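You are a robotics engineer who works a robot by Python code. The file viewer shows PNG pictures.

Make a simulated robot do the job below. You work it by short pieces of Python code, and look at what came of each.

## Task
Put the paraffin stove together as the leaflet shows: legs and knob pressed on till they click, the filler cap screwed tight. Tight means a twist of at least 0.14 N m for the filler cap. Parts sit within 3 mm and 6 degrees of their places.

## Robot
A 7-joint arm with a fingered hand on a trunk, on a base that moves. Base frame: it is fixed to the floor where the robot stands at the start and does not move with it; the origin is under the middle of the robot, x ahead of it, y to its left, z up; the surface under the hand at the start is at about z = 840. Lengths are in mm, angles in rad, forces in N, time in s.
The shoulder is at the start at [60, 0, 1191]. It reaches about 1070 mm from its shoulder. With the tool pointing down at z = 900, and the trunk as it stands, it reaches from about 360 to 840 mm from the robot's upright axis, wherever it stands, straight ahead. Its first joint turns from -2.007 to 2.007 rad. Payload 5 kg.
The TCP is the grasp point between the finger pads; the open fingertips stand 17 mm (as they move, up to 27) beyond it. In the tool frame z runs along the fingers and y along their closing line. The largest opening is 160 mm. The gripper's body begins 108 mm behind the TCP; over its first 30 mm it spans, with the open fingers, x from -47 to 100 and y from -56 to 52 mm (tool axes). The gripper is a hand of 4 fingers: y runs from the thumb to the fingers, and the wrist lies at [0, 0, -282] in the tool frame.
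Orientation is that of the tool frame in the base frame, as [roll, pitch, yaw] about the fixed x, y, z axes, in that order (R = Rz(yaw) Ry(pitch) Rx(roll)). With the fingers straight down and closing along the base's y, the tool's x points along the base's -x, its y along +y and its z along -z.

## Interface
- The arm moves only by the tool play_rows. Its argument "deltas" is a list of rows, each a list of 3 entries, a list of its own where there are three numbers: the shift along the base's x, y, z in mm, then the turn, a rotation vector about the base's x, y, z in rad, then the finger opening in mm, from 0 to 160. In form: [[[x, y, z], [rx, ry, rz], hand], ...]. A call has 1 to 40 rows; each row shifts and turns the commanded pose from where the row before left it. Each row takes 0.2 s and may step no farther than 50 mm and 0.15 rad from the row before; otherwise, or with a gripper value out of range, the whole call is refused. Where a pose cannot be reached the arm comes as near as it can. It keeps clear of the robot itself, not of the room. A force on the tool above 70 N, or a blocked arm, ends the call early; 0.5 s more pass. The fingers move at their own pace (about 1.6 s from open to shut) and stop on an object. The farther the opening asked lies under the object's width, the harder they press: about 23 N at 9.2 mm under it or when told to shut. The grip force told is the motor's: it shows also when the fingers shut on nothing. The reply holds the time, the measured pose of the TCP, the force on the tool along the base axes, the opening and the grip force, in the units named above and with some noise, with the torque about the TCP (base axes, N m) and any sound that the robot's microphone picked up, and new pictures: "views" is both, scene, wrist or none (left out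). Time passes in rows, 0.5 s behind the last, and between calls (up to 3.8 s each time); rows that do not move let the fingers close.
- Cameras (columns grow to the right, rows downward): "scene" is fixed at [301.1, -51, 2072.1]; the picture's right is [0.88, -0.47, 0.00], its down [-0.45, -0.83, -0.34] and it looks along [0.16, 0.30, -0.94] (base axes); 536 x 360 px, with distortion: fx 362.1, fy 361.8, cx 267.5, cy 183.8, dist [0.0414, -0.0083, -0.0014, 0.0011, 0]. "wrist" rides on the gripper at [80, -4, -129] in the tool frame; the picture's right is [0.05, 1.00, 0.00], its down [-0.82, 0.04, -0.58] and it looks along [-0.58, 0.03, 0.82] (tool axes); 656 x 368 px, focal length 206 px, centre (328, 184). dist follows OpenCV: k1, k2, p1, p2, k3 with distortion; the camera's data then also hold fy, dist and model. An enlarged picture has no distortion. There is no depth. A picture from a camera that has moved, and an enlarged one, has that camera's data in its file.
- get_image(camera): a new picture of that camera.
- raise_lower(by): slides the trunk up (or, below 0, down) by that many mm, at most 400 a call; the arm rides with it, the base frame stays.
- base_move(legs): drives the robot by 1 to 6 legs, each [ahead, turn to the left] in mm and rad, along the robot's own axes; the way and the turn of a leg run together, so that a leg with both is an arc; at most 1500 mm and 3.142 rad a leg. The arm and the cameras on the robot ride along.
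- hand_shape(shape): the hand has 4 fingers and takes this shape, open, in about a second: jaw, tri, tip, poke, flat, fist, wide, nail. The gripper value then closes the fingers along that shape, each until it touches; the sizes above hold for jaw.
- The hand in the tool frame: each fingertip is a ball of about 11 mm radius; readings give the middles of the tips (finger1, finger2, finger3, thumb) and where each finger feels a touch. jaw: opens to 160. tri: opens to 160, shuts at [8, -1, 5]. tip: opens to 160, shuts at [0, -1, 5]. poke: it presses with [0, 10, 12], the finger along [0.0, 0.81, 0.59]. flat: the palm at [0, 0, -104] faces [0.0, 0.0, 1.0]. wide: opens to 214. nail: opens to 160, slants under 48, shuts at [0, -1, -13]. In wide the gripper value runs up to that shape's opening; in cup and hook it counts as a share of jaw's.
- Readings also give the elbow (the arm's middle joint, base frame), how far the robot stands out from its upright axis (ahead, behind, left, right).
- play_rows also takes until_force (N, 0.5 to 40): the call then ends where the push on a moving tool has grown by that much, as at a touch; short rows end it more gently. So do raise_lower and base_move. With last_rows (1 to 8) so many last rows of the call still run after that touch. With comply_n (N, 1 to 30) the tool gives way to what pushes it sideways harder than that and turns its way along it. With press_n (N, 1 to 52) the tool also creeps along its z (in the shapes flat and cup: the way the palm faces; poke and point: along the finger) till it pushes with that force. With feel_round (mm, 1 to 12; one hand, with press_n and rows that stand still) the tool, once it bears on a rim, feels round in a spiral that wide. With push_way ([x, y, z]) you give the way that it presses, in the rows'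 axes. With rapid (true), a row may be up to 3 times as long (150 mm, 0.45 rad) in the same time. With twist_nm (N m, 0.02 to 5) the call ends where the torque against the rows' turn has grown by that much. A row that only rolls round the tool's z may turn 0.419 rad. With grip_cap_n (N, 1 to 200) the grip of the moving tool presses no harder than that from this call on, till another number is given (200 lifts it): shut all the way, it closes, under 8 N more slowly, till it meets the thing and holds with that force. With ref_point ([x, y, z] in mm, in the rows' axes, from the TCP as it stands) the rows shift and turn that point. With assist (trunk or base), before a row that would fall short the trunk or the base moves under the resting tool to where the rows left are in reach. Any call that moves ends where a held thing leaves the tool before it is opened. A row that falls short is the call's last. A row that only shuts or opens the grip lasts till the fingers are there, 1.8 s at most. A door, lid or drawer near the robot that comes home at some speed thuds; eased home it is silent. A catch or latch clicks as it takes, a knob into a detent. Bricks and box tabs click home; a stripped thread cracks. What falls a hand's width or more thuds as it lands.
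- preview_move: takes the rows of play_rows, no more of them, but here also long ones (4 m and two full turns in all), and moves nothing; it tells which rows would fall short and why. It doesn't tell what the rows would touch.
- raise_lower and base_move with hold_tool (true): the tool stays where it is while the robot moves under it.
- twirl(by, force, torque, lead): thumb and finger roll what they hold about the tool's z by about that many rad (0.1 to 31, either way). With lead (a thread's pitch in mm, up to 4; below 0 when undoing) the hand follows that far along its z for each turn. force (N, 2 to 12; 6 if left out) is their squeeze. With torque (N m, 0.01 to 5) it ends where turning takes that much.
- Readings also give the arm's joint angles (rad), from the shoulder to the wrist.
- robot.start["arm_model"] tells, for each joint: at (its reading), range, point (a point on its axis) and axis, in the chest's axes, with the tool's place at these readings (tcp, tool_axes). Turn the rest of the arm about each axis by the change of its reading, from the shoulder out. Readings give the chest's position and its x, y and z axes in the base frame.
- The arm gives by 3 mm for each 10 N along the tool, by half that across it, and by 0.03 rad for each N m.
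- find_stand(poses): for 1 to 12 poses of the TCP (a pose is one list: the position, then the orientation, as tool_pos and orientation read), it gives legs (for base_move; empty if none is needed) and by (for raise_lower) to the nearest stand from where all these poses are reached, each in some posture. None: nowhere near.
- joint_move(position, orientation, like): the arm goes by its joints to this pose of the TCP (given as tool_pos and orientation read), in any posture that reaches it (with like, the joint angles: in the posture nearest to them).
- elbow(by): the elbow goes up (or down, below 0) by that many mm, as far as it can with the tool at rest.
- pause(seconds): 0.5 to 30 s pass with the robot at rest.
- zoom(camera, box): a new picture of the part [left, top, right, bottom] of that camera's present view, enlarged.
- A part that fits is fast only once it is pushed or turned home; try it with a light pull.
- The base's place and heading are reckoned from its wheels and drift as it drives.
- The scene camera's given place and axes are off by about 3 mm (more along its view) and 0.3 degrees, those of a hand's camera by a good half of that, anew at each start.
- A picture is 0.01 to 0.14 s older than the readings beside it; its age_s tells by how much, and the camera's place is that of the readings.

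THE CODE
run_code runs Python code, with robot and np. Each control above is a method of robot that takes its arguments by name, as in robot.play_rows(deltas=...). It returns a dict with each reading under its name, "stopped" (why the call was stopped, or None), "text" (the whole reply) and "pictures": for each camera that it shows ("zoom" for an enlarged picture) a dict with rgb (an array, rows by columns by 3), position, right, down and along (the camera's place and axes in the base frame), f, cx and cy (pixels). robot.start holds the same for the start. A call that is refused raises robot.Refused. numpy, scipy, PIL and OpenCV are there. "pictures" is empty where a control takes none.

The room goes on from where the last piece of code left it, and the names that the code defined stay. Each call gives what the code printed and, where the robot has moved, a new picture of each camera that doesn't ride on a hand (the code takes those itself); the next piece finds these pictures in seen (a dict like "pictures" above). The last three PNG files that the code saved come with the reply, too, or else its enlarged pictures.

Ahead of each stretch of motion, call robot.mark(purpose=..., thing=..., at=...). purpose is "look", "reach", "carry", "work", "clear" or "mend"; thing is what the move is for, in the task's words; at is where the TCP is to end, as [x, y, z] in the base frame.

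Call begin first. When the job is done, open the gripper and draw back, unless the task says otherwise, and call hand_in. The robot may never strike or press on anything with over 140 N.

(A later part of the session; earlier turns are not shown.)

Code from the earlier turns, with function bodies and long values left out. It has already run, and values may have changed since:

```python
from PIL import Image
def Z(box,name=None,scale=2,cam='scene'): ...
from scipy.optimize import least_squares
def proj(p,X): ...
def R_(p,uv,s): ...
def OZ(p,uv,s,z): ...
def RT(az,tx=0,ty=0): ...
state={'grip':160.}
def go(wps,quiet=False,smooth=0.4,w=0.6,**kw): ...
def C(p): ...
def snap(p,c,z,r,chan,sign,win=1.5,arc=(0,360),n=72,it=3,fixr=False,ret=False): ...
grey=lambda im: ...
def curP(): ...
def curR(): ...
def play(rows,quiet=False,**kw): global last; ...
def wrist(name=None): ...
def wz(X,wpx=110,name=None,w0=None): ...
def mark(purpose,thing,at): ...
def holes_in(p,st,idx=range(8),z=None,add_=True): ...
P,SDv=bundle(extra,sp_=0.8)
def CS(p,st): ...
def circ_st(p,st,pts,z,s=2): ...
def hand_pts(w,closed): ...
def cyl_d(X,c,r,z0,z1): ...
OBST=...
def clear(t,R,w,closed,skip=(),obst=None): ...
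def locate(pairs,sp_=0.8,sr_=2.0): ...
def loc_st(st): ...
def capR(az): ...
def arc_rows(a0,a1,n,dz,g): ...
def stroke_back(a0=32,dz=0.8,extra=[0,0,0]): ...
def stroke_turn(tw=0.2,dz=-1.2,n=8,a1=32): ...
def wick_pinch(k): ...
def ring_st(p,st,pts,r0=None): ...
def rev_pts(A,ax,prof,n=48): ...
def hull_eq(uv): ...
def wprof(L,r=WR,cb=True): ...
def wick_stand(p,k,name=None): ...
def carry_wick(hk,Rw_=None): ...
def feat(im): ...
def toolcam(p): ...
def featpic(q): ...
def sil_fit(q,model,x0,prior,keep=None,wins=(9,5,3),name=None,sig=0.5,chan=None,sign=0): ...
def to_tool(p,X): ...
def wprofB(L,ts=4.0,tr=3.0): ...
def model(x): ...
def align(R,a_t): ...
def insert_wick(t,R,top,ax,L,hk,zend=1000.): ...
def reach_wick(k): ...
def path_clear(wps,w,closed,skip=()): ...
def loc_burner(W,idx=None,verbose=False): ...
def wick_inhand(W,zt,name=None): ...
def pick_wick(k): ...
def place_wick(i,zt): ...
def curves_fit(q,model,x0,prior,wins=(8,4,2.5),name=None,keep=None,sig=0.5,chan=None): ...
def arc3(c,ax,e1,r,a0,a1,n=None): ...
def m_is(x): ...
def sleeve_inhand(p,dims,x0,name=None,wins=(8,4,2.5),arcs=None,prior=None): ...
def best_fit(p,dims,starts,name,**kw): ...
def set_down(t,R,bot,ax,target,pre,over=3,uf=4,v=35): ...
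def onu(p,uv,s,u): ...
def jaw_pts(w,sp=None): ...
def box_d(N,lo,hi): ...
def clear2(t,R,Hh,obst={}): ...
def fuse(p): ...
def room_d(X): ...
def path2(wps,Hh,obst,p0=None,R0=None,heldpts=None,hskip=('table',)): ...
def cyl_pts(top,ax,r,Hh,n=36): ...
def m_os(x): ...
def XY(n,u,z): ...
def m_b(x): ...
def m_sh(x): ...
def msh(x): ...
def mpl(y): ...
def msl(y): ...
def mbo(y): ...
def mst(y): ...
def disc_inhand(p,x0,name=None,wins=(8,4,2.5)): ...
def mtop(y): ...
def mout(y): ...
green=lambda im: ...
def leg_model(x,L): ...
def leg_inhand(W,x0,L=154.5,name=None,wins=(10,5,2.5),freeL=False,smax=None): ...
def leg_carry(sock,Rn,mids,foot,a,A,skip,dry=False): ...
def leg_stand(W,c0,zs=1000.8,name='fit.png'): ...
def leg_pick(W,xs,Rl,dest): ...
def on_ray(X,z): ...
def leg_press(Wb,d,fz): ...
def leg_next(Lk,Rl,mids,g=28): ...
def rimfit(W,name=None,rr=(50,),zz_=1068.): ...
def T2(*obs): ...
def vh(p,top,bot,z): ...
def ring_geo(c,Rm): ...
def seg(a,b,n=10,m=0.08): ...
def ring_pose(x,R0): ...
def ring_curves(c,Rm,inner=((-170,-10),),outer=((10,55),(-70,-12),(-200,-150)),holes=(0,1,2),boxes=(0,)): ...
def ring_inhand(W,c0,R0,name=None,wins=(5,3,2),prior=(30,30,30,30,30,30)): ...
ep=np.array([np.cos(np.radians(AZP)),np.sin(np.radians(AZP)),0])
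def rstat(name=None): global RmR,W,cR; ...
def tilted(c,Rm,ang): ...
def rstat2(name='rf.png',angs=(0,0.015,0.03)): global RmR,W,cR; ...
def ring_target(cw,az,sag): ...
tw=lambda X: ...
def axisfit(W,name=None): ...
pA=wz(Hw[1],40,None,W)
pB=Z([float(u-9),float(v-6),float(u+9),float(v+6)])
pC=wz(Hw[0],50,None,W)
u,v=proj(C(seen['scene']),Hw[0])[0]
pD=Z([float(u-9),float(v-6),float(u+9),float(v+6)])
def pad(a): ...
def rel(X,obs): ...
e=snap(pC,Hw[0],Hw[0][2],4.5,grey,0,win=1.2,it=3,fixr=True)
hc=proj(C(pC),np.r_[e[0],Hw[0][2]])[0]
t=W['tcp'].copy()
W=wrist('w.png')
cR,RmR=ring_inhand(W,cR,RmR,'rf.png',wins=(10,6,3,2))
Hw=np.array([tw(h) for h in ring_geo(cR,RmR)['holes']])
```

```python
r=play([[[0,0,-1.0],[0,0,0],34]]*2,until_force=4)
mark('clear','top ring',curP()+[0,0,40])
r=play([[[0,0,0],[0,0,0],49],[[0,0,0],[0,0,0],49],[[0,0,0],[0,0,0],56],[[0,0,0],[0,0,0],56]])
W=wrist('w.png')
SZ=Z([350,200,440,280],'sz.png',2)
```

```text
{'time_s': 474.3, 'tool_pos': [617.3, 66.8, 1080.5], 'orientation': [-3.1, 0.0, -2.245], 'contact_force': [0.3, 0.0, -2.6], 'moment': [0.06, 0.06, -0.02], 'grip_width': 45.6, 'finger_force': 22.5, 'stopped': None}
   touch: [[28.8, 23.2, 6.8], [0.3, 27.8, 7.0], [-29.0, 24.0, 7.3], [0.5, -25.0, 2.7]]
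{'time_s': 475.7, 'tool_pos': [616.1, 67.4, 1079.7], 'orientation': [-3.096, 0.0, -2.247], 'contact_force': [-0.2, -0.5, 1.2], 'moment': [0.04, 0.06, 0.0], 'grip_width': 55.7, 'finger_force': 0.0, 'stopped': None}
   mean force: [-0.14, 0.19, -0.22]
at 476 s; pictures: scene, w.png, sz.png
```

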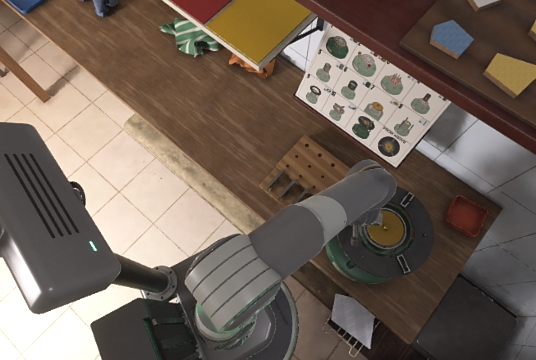

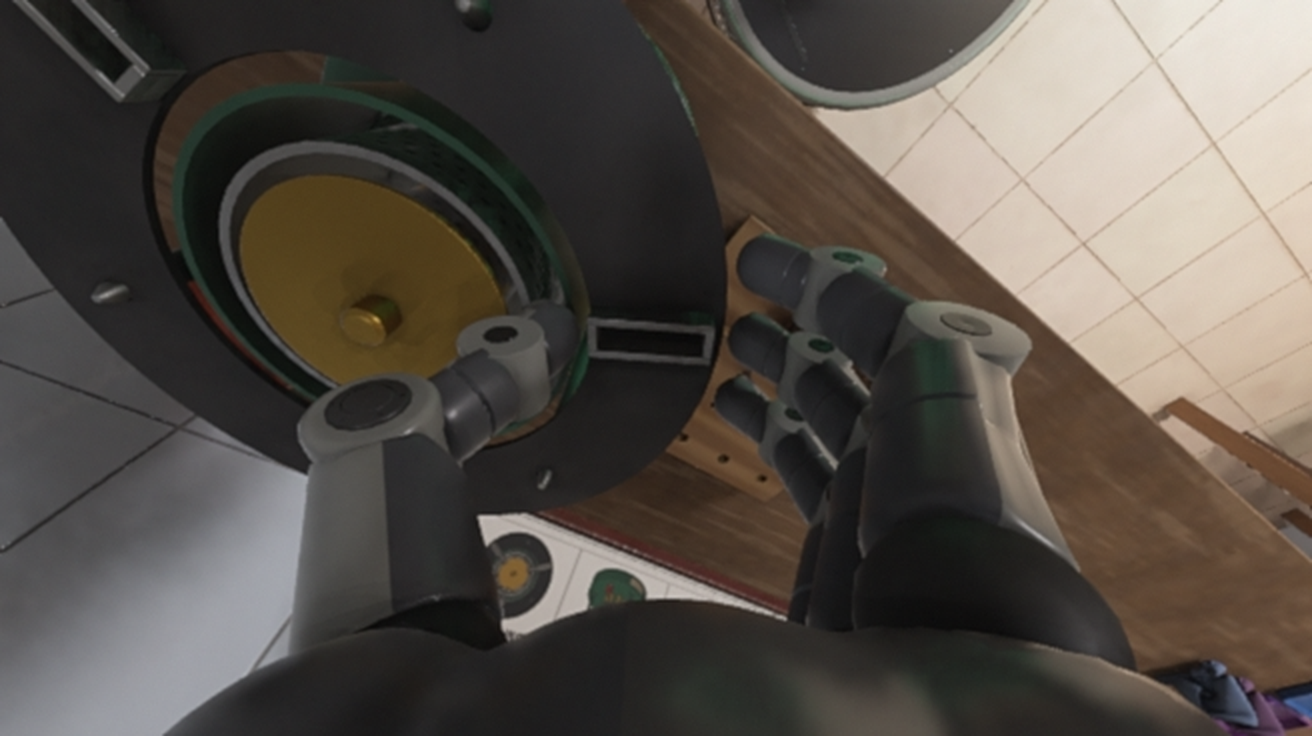

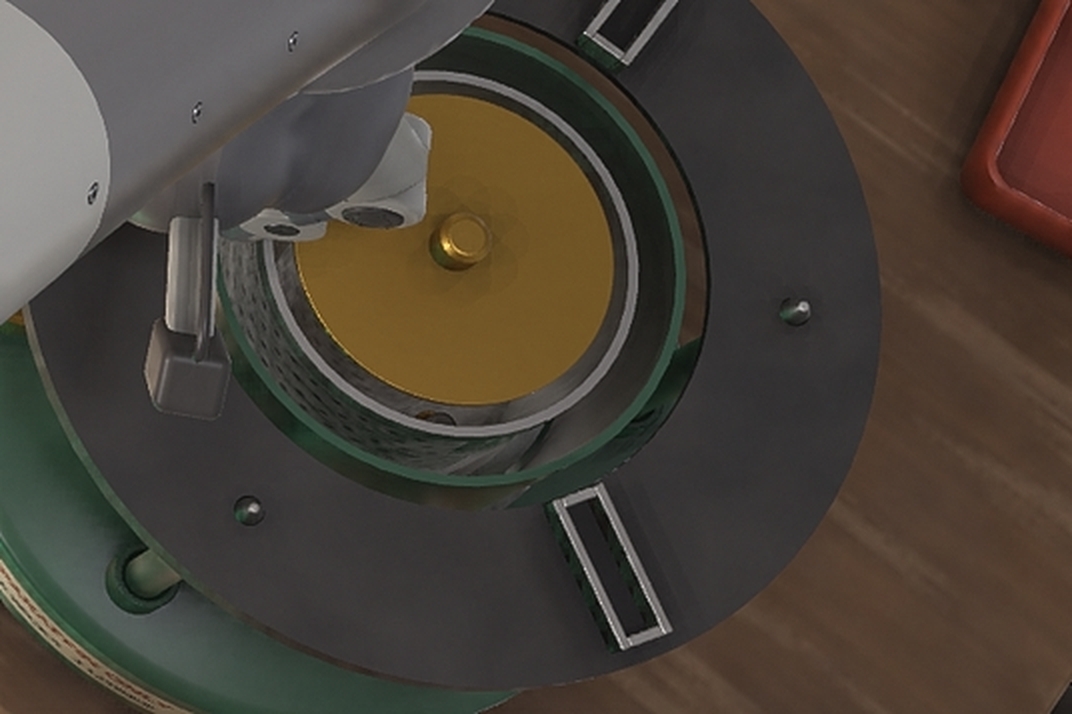

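```python
Rm1=np.c_[ep,np.cross([0,0,1.],ep),[0,0,1.]]
cR,RmR=ring_inhand(W,to_tool(W,np.array([701.5,0,1065.5])),W['R'].T@Rm1,'rf.png',wins=(12,8,5,3,2))
Hw=np.array([tw(h) for h in ring_geo(cR,RmR)['holes']]); print('holes (F,R,L)',Hw,'up',W['R']@RmR[:,2])
ya=axisfit(W)
pA=wz(Hw[1]+[0,0,3],40,None,W); pC=wz(Hw[2]+[0,0,3],24,None,W)
Image.fromarray(np.vstack([pA['rgb'],pC['rgb']])).resize((1312,1472),Image.LANCZOS).point(lambda v:int(255*(v/255)**0.7)).save('hp.png')
```

```text
ring fit med 0.26 [31, 41, 35, 34]
holes (F,R,L) [[ 600.55  -37.88 1065.99]
 [ 785.36  -66.79 1066.22]
 [ 718.    107.72 1066.12]] up [-0.  0.  1.]
 axis [ 701.64    0.49 1065.44] 0.26 82
at 476 s; pictures: rf.png, hp.png
```

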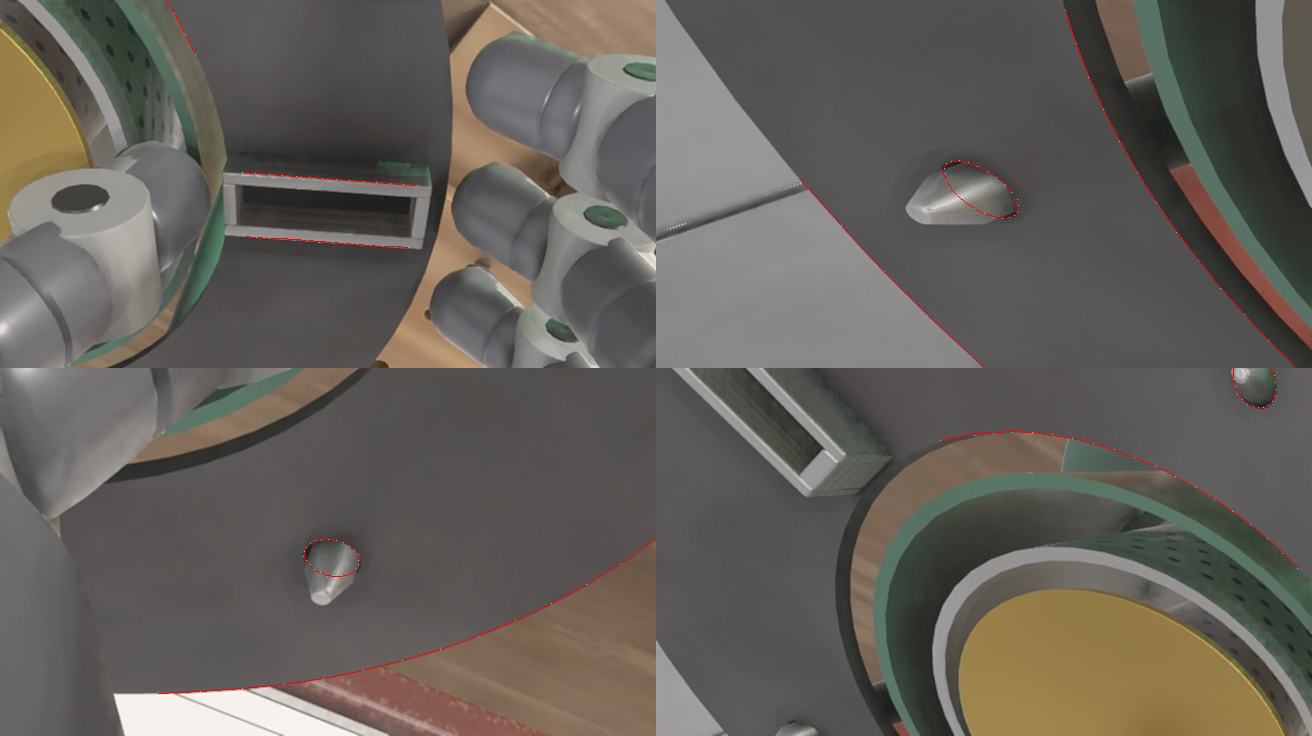

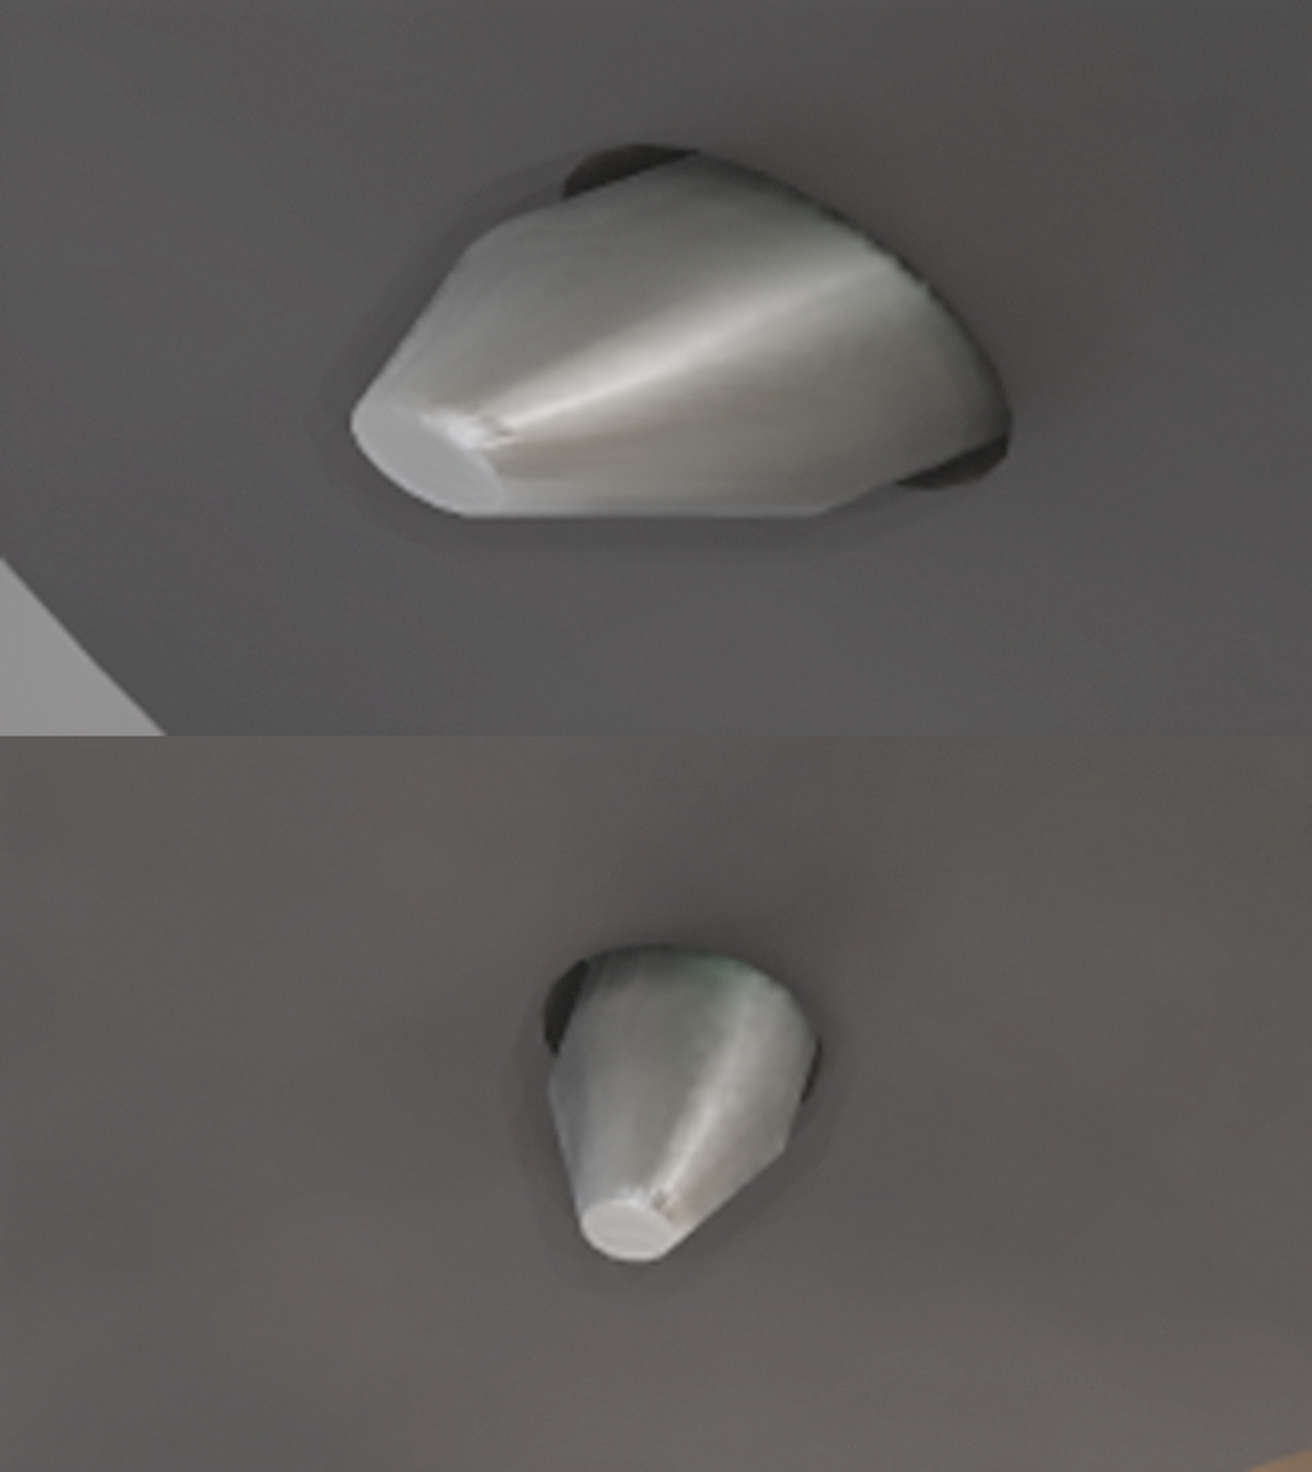

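```python
def pinh(p,tip,hole,X):
    Hc=OZ(C(p),hole,2,X[2]); o,d=R_(C(p),tip,2); s=np.linalg.lstsq(np.c_[d,[0,0,-1.]],Hc-o,rcond=None)[0]; return s[1]
print('pin stands out',pinh(pA,(429,457),(788,316),Hw[1]),pinh(pC,(630,1230-736),(682,1030-736),Hw[2]))
RF=W['tcp']+W['R']@cR; RmF=W['R']@RmR; print(RF,np.degrees(np.arctan2(RmF[1,0],RmF[0,0])))
SU=Z([258,162,324,206],'su.png',2)
print({k:np.round(v,1).tolist() for k,v in P.items() if k[0]=='S'})
Lf=Z([330,95,366,119],'lf.png',2)
```

```text
pin stands out 7.872728206617056 8.021585180029529
[ 701.3     1.01 1066.11] 141.10880477474694
{'S1a': [502.1, 330.9, 872.6], 'S1b': [505.8, 321.9, 872.4], 'S1c': [582.2, 360.2, 873.2], 'S1d': [585.7, 351.4, 872.6], 'S2a': [521.2, 279.3, 872.6], 'S2b': [524.8, 270.3, 873.0], 'S2c': [601.4, 308.7, 873.3], 'S2d': [604.8, 299.8, 872.8], 'S3a': [540.5, 227.6, 872.8], 'S3b': [544.0, 218.7, 873.5], 'S3c': [620.7, 257.0, 873.1], 'S3d': [623.6, 248.2, 873.3]}
at 476 s; pictures: su.png, lf.png
```

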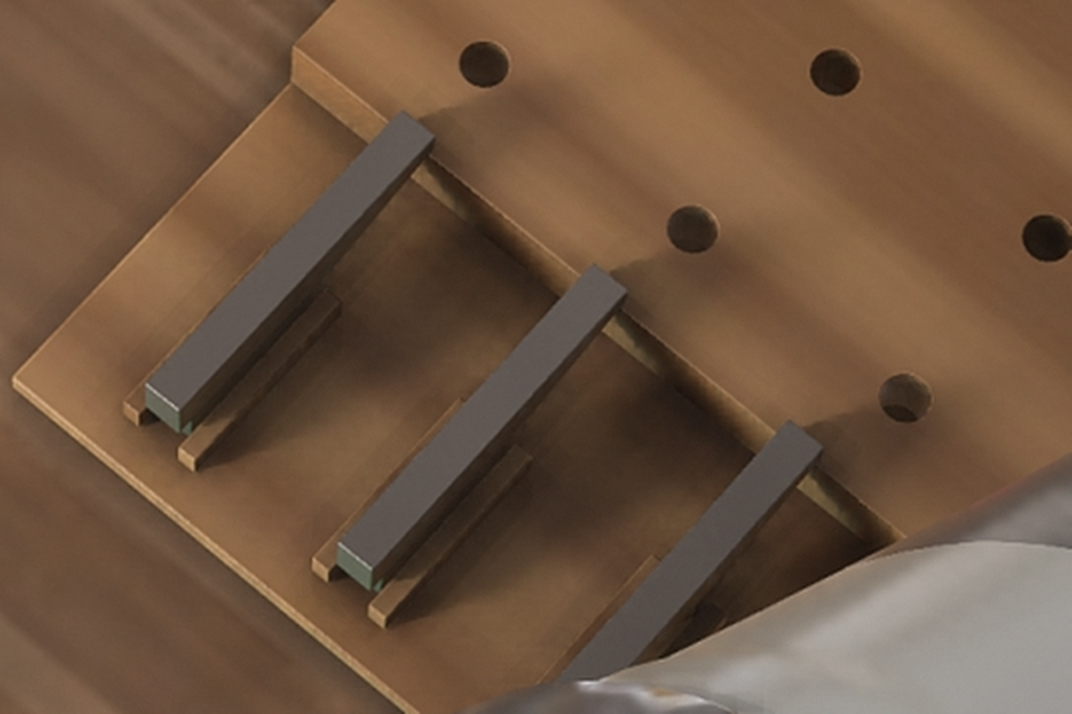

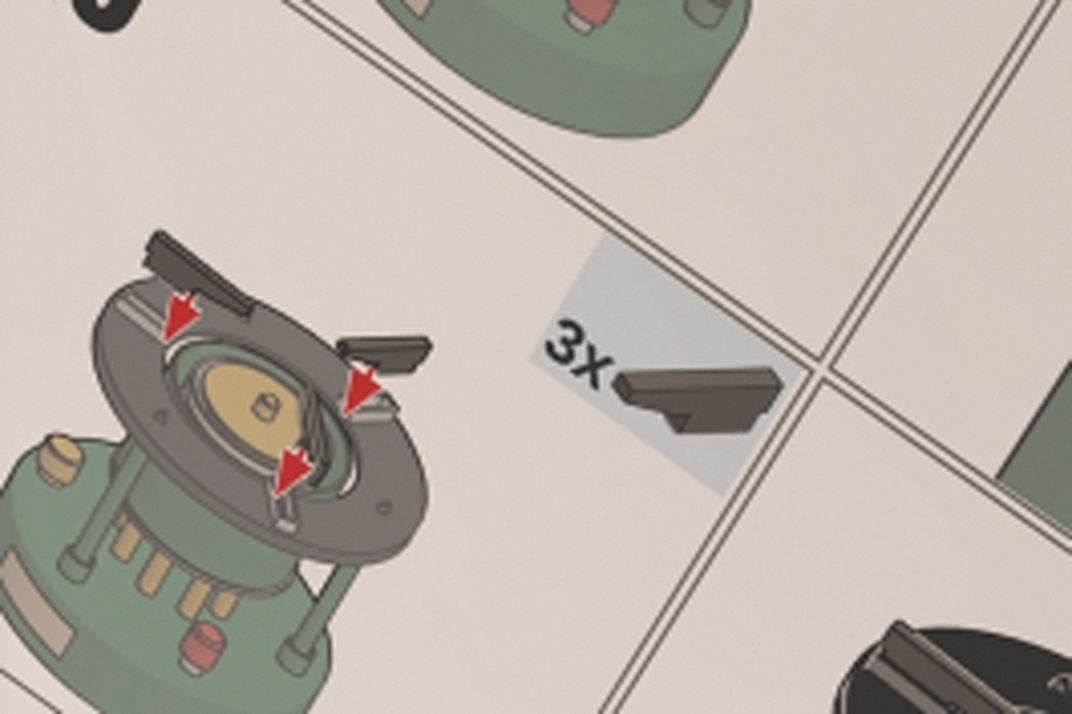

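```python
OBST['ring']=(RF[:2],135.5,1054,1066.5)
for k,a_ in (('bA',141.1),('bB',21.1),('bC',261.1)):
    for j,rr in enumerate((92,107,122)): OBST[k+str(j)]=(RF[:2]+rr*np.array([np.cos(np.radians(a_)),np.sin(np.radians(a_))]),12,1066,1077.3)
def sup_frame(k):
    o=(P[k+'a']+P[k+'b'])/2; i=(P[k+'c']+P[k+'d'])/2; d=o-i; d[2]=0; return o,d/np.linalg.norm(d),np.linalg.norm(d)
o,d,Ls=sup_frame('S1'); print(o,d,Ls,np.degrees(np.arctan2(d[1],d[0])))
Rs=RT(110.3); GOFF=38
tpre=np.r_[(o-d*GOFF)[:2],922]
t=curP(); R=curR()
mark('clear','top ring',t+[0,0,42])
r=go([(t+[0,0,42],R,56,80)],smooth=0.3,quiet=True)
Wup=wrist('w0.png')
mark('reach','pan support',tpre-[0,0,50])
wps=[(np.array([570,215,1112.]),RT(126),36,200),(np.array([545,320,985.]),Rs,30,200),(tpre,Rs,30,130)]
print(path2(wps,jaw_pts(56),OBST))
r=go(wps,smooth=0.5); print(r['fingertips'])
W=wrist('w.png'); Wz=wz(np.r_[(sup_frame('S2')[0]-d*30)[:2],862],240,'wz.png',W)
```

```text
[503.94 326.43 872.48] [-0.94 -0.34  0.  ] 85.23394761710888 -159.81891328947754
[(25.7, 'bA0', [606.0, 104.0, 1119.0]), (26.0, 'bA1', [606.0, 104.0, 1119.0]), (27.1, 'bA2', [600.0, 123.0, 1118.0]), (33.1, 'ring', [594.0, 141.0, 1117.0]), (39.4, 'shield', [615.0, 78.0, 1121.0])]
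{'time_s': 480.2, 'tool_pos': [536.0, 338.8, 920.6], 'orientation': [-3.139, 0.002, -2.79], 'contact_force': [0.0, 0.9, 0.0], 'moment': [-0.02, -0.01, 0.0], 'grip_width': 28.6, 'finger_force': 0.0, 'stopped': None}
[[29.6, 24.8, 5.9], [0.4, 25.3, 6.4], [-30.0, 25.1, 7.9], [-0.2, -27.9, 4.1]]
at 480 s; pictures: scene, w0.png, w.png, wz.png
```

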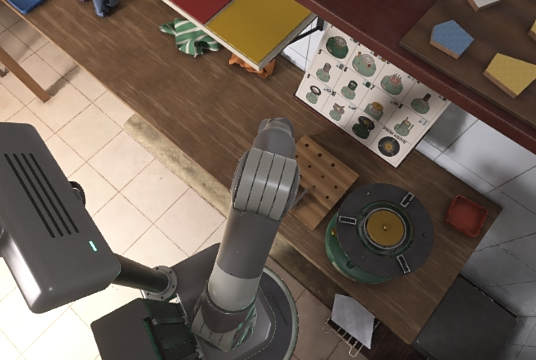

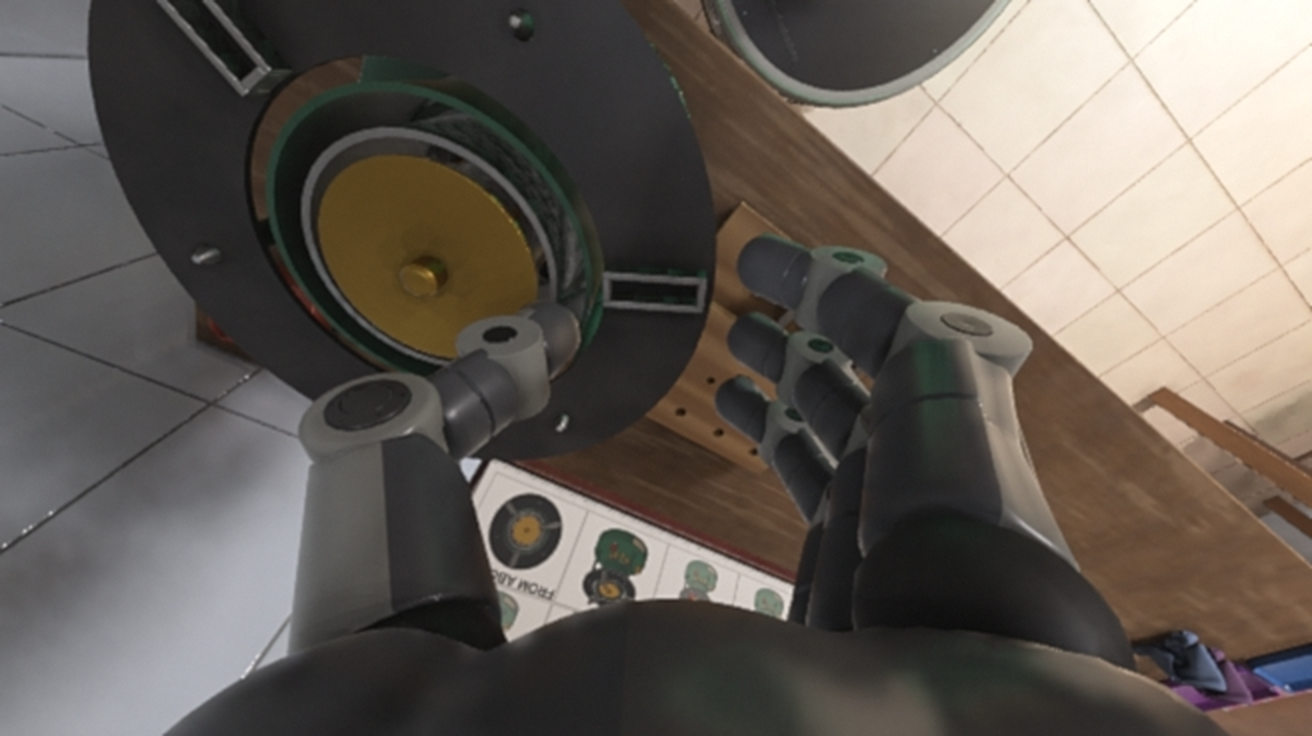

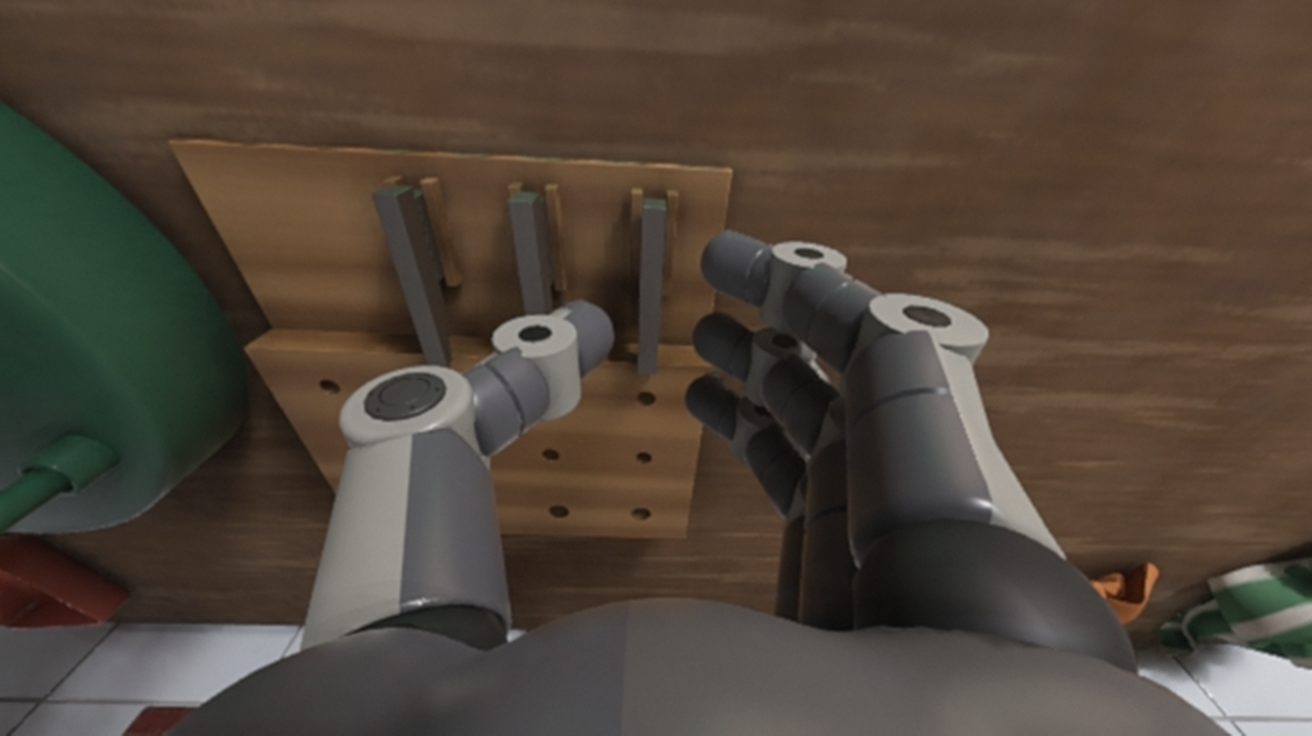

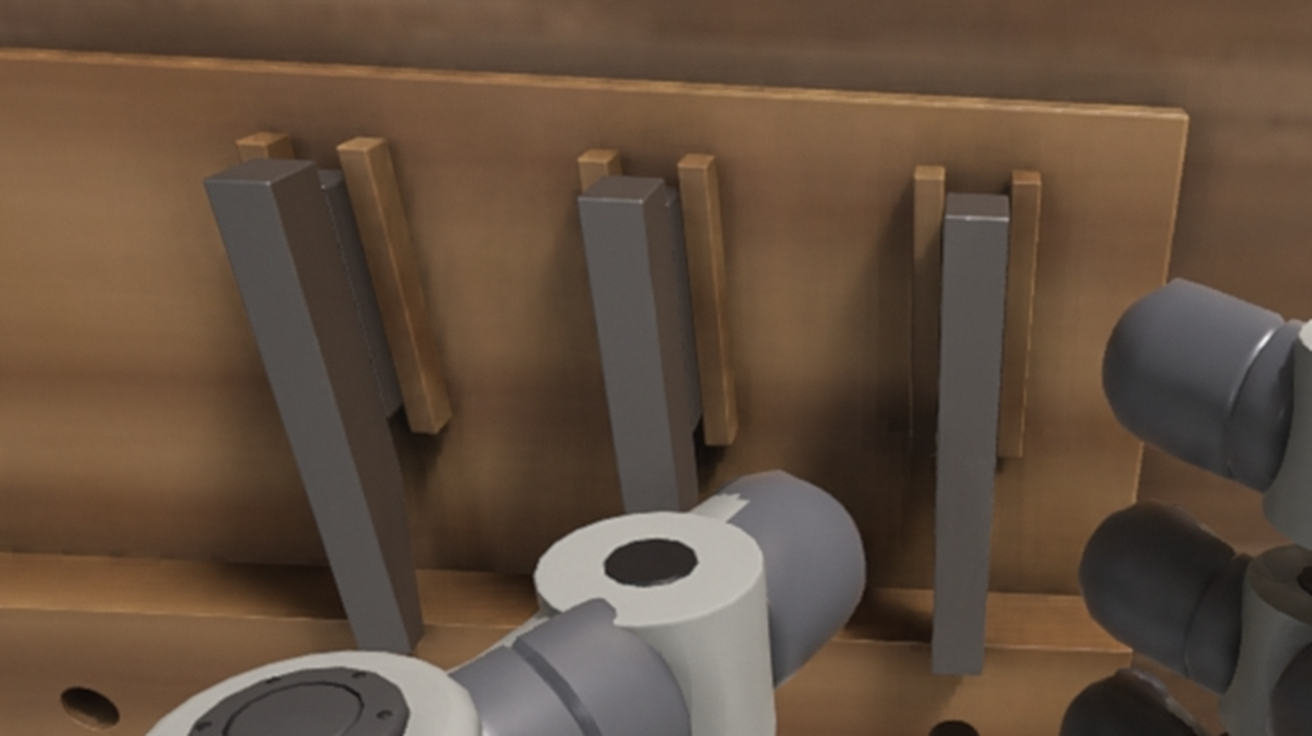

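```python
o3,d3,_=sup_frame('S3')
Wa=wz(np.r_[(o3-d3*24)[:2],858],110,None,W)
Image.fromarray(Wa['rgb']).resize((1312,736),Image.LANCZOS).point(lambda v:int(min(255,255*(v/200)**0.8))).save('wa.png')
Wb_=wz(np.r_[(o3-d3*62)[:2],864],110,None,W)
Image.fromarray(Wb_['rgb']).resize((1312,736),Image.LANCZOS).point(lambda v:int(min(255,255*(v/200)**0.8))).save('wb.png')
SS=Z([325,175,445,285],'ss.png',2)
```

```text
at 480 s; pictures: wa.png, wb.png, ss.png
```

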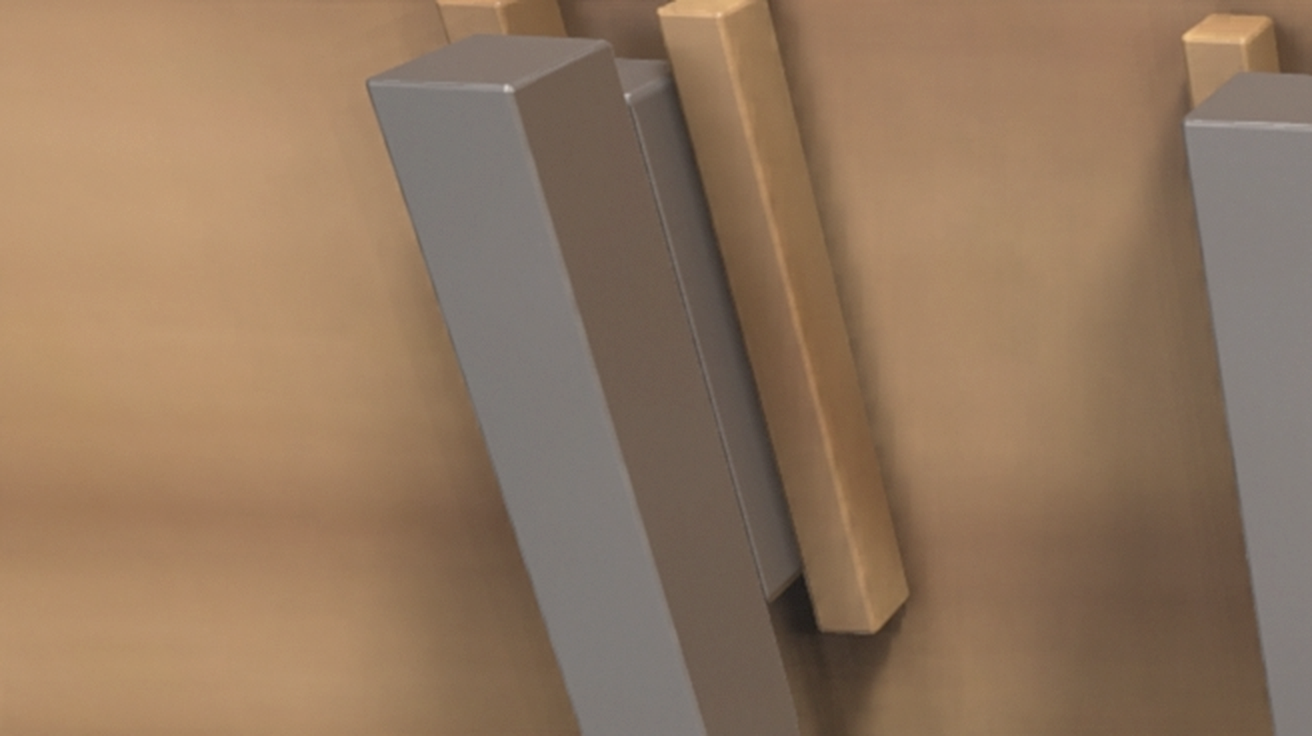

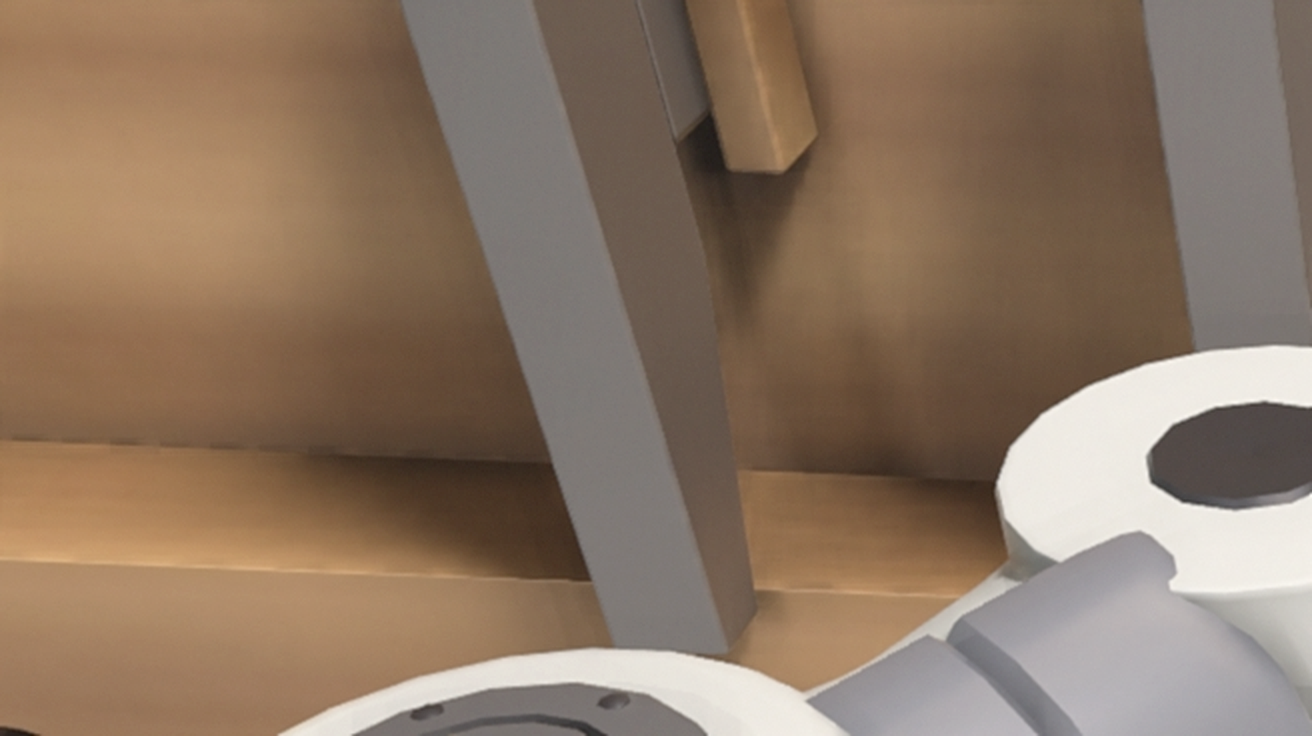

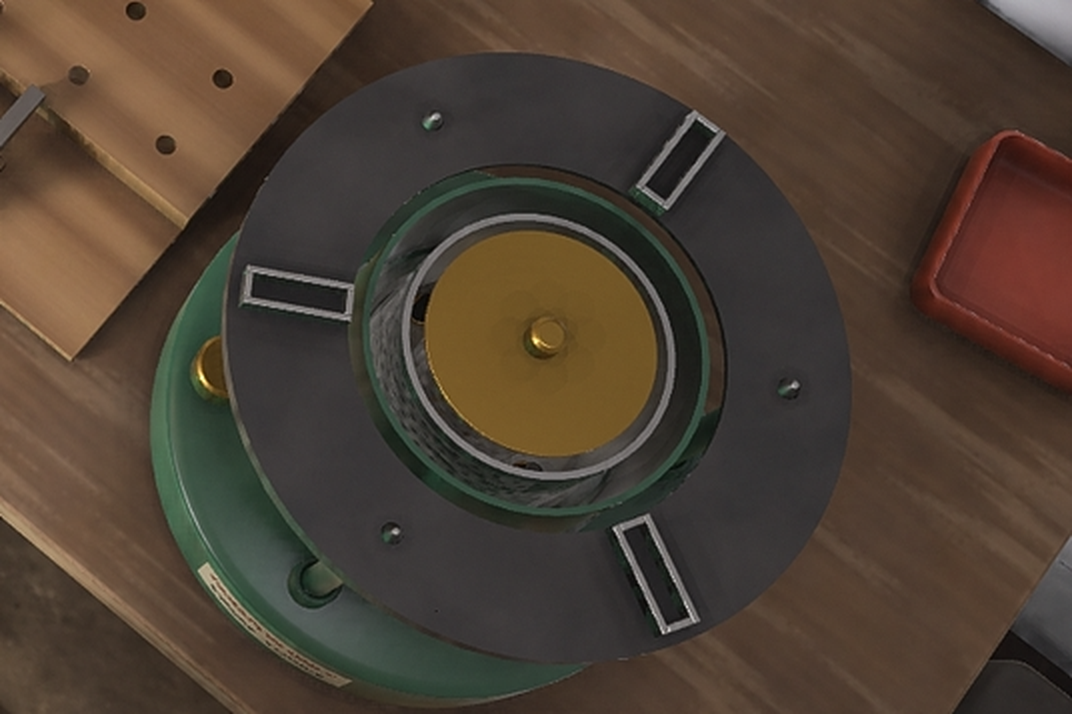

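```python
zt=872.8
A0=OZ(C(Wa),(511,88),2,zt); A1=OZ(C(Wa),(369,81),2,zt); N0=OZ(C(Wb_),(726,655),2,zt); dd=(N0-A0); Lb=np.linalg.norm(dd); dd/=Lb; nrm=np.cross(dd,[0,0,1.])
print('w',np.linalg.norm(A0-A1),'L',Lb,A0,A1,P['S3a'],P['S3b'])
def onside(p,uv):
    o,d=R_(C(p),uv,2); X=o+d*((A0-o)@nrm)/(d@nrm); return round(float((X-A0)@dd),2),round(float(zt-X[2]),2)
for k,(p,uv) in {'bar bottom outer':(Wa,(611,42)),'tab top outer':(Wa,(629,98)),'tab top inner':(Wa,(770,600)),'tab inner b':(Wb_,(677,142)),'tab inner edge low':(Wa,(801,574)),'tab outer edge low':(Wa,(671,78)),'taper':(Wb_,(705,255)),'nose':(Wb_,(756,612))}.items(): print(k,onside(p,uv))
print('rail h',vh(Wa,(875,633),(908,597),853))
q1=[OZ(C(Wz),uv,2,zt) for uv in ((945,219),(1008,221),(932,673),(982,675))]; print(np.array(q1),np.linalg.norm(q1[0]-q1[1]),np.linalg.norm(q1[2]-q1[3]),np.linalg.norm(q1[0]-q1[2]))
for nm,uvs in (('S1',((145,384),(180,406),(402,111),(435,137))),('S2',((337,541),(372,566),(594,264),(627,291)))):
    print(nm,[np.round(OZ(C(SU),uv,2,zt),1).tolist() for uv in uvs])
print(T2((Wz,(945,219)),(SU,(180,406))),T2((Wz,(1008,221)),(SU,(145,384))),T2((Wz,(932,673)),(SU,(435,137))))
```

```text
w 9.567434490409905 L 86.36186457713886 [540.46 226.51 872.8 ] [543.8  217.54 872.8 ] [540.51 227.64 872.77] [544.02 218.71 873.49]
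bar bottom outer (-0.01, 14.17)
tab top outer (3.96, 14.54)
tab top inner (44.04, 15.16)
tab inner b (44.13, 14.87)
tab inner edge low (44.28, 21.2)
tab outer edge low (4.03, 21.22)
taper (54.33, 14.43)
nose (86.27, 6.64)
rail h 7.550000000015871
[[505.51 321.21 872.8 ]
 [502.   330.13 872.8 ]
 [585.83 351.03 872.8 ]
 [582.41 360.23 872.8 ]] 9.584656621320535 9.815800109926235 85.68016837862228
S1 [[501.7, 330.6, 872.8], [506.0, 322.6, 872.8], [581.9, 360.1, 872.8], [585.3, 351.3, 872.8]]
S2 [[521.1, 279.5, 872.8], [524.9, 271.0, 872.8], [601.3, 308.7, 872.8], [604.5, 299.8, 872.8]]
(array([504.81, 321.02, 877.28]), [0.41, 0.41]) (array([501.34, 329.8 , 875.43]), [0.07, 0.07]) (array([585.01, 350.8 , 874.02]), [0.06, 0.06])
at 480 s; pictures: none, as the robot has not moved
```

```python
def sup_curves(O,Rm,camside='outer',sides=True):
    """O: top outer-end centre; Rm columns: outward, sideways, up"""
    e1,e2,e3=Rm.T; h=4.85; X=lambda s,t,z=0:O-e1*s+e2*t-e3*z
    cv=[seg(X(0,-h),X(0,h),10,0.15),seg(X(86,-h),X(86,h),10,0.15)]
    for t in (-h,h): cv.append(seg(X(0,t),X(86,t),60,0.02))
    if camside=='outer': cv.append(seg(X(0,-h,14.2),X(0,h,14.2),10,0.15))
    return cv
def sup_fit(W,O,Rm,name=None,wins=(8,4,2.5),camside='outer',keep=None,prior=(5,5,1.5,3,1.5,5),wpx=200):
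    """all in the tool frame"""
    p=wz(W['tcp']+W['R']@(O-Rm[:,0]*(36 if camside=='outer' else 50)),wpx,None,W); x0=np.r_[O,0,0,0]
    m=lambda x:sup_curves(*ring_pose(x,Rm),camside)
    x,med,n=curves_fit(toolcam(p),m,x0,lambda x:(x-x0)/np.array(prior),wins=wins,name=name,keep=keep)
    O2,R2=ring_pose(x,Rm); print(' support O',O2,'out',np.round(R2[:,0],3).tolist(),'up',np.round(R2[:,2],3).tolist(),med,n); return O2,R2,p
def frameaz(az): e=np.array([np.cos(np.radians(az)),np.sin(np.radians(az)),0]); return np.c_[e,np.cross([0,0,1.],e),[0,0,1.]]
SP=np.array([0,-0.5,5.0]); GOFF=36
Ow=np.array([503.75,325.67,872.8]); Fw=frameaz(200.45)
Rs=RT(110.45,0,-2); tg=Ow-Fw[:,0]*GOFF-[0,0,4.8]-Rs@SP
mark('reach','pan support',tg); state['pose']=(W['tcp'],W['R'])
r=go([(tg+[0,0,28],Rs,26,50),(tg,Rs,26,40)],smooth=0.3,until_force=3); print(r['fingertips'])
W=wrist(); Os,Rms,p=sup_fit(W,to_tool(W,Ow),W['R'].T@Fw,'fit.png',prior=(5,5,3,0.3,0.3,5))
```

```text
{'time_s': 482.7, 'tool_pos': [537.7, 338.8, 873.7], 'orientation': [3.107, 0.002, -2.78], 'contact_force': [0.7, 0.5, -0.8], 'moment': [-0.02, -0.01, -0.02], 'grip_width': 25.2, 'finger_force': 0.1, 'stopped': None}
[[29.5, 23.5, 7.5], [0.8, 24.1, 6.9], [-30.0, 23.6, 6.6], [-0.1, -26.9, 4.4]]
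 support O [37.59  0.82 -0.27] out [1.0, 0.003, -0.003] up [-0.003, 0.034, -0.999] 0.43 147
at 483 s; pictures: scene, fit.png
```

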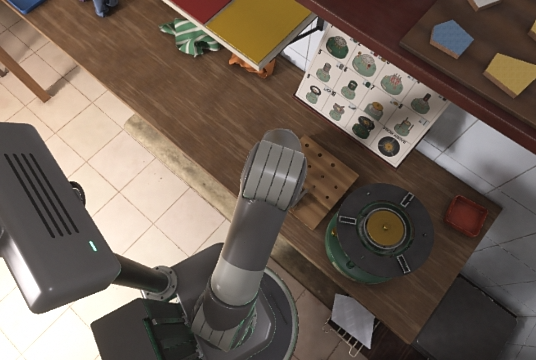

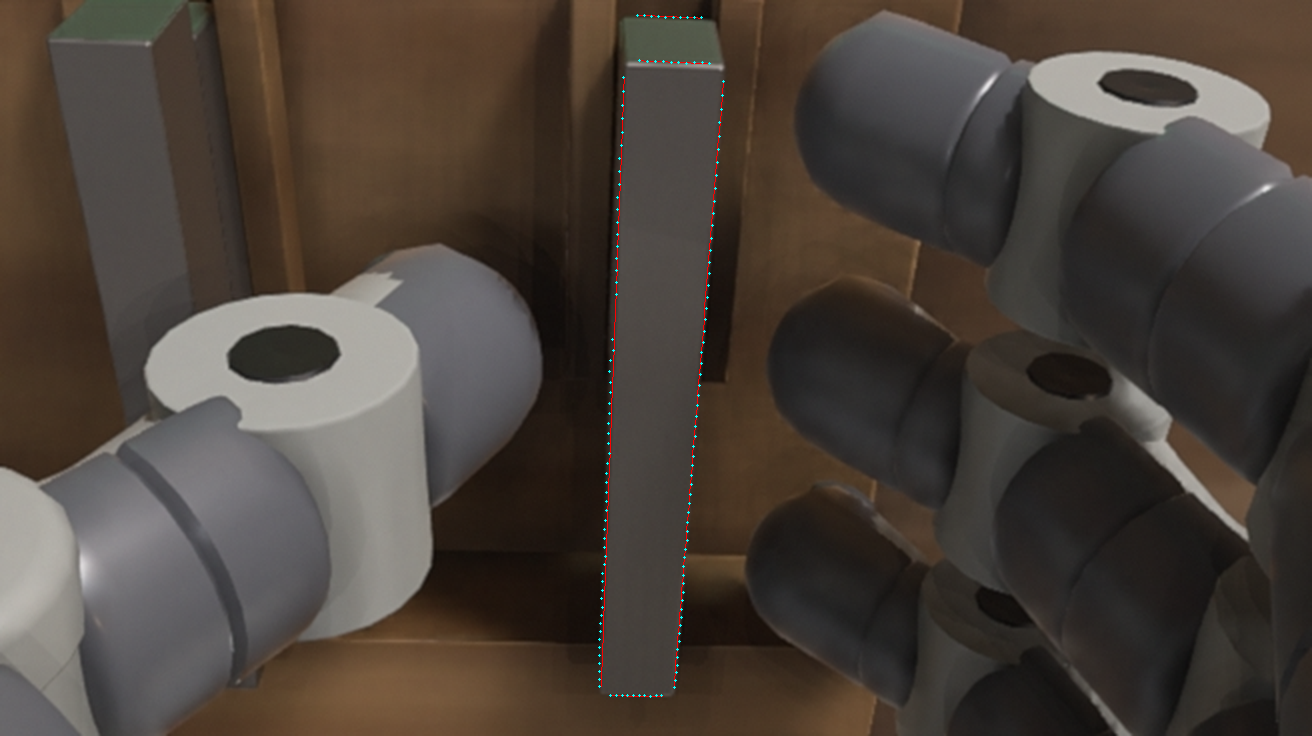

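```python
r=play([[[0,0,0],[0,0,0],0],[[0,0,0],[0,0,0],0],[[0,0,0],[0,0,0],0]],grip_cap_n=14); print(r['fingertips'])
def box_frame(az): F=frameaz(az); return np.r_[RF[:2],1077.1]+F[:,0]*107.0,F
Bc,Bf=box_frame(141.1)
mark('carry','pan support',Bc+[0,0,15]-Bf[:,0]*13)
r=go([(curP()+[0,0,22],None,None,45)],smooth=0.3,until_force=6); print(r['fingertips'])
W=wrist(); Os,Rms,p=sup_fit(W,Os,Rms,'fit.png',prior=(3,3,1.0,3,1.5,5))
```

```text
{'time_s': 484.3, 'tool_pos': [537.4, 339.2, 873.6], 'orientation': [3.107, 0.001, -2.785], 'contact_force': [0.6, 1.3, -0.6], 'moment': [0.01, 0.01, -0.05], 'grip_width': 3.8, 'finger_force': 13.6, 'stopped': None}
   mean force: [0.03, 0.58, 0.43] | touch: [[30.5, 4.0, 6.7], [0.2, 4.0, 7.1], [-29.7, 4.0, 6.1], [-0.3, -6.6, 2.9]]
[[30.1, 11.7, 7.4], [0.1, 11.9, 6.9], [-30.3, 11.9, 6.1], [-0.1, -15.8, 3.8]]
{'time_s': 485.7, 'tool_pos': [538.2, 339.5, 895.1], 'orientation': [3.105, 0.005, -2.783], 'contact_force': [0.2, -0.4, -0.6], 'moment': [0.01, 0.01, 0.02], 'grip_width': 4.0, 'finger_force': 14.2, 'stopped': None}
   touch: [[30.6, 3.4, 6.2], [-0.1, 4.1, 6.3], [-29.1, 3.8, 5.1], [-0.3, -6.3, 4.3]]
[[30.1, 11.7, 7.4], [0.1, 11.9, 6.9], [-30.3, 11.9, 6.1], [-0.1, -15.8, 3.8]]
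 support O [37.68 -0.95 -0.86] out [1.0, -0.009, -0.01] up [-0.01, 0.032, -0.999] 0.29 131
at 486 s; pictures: scene, fit.png
```

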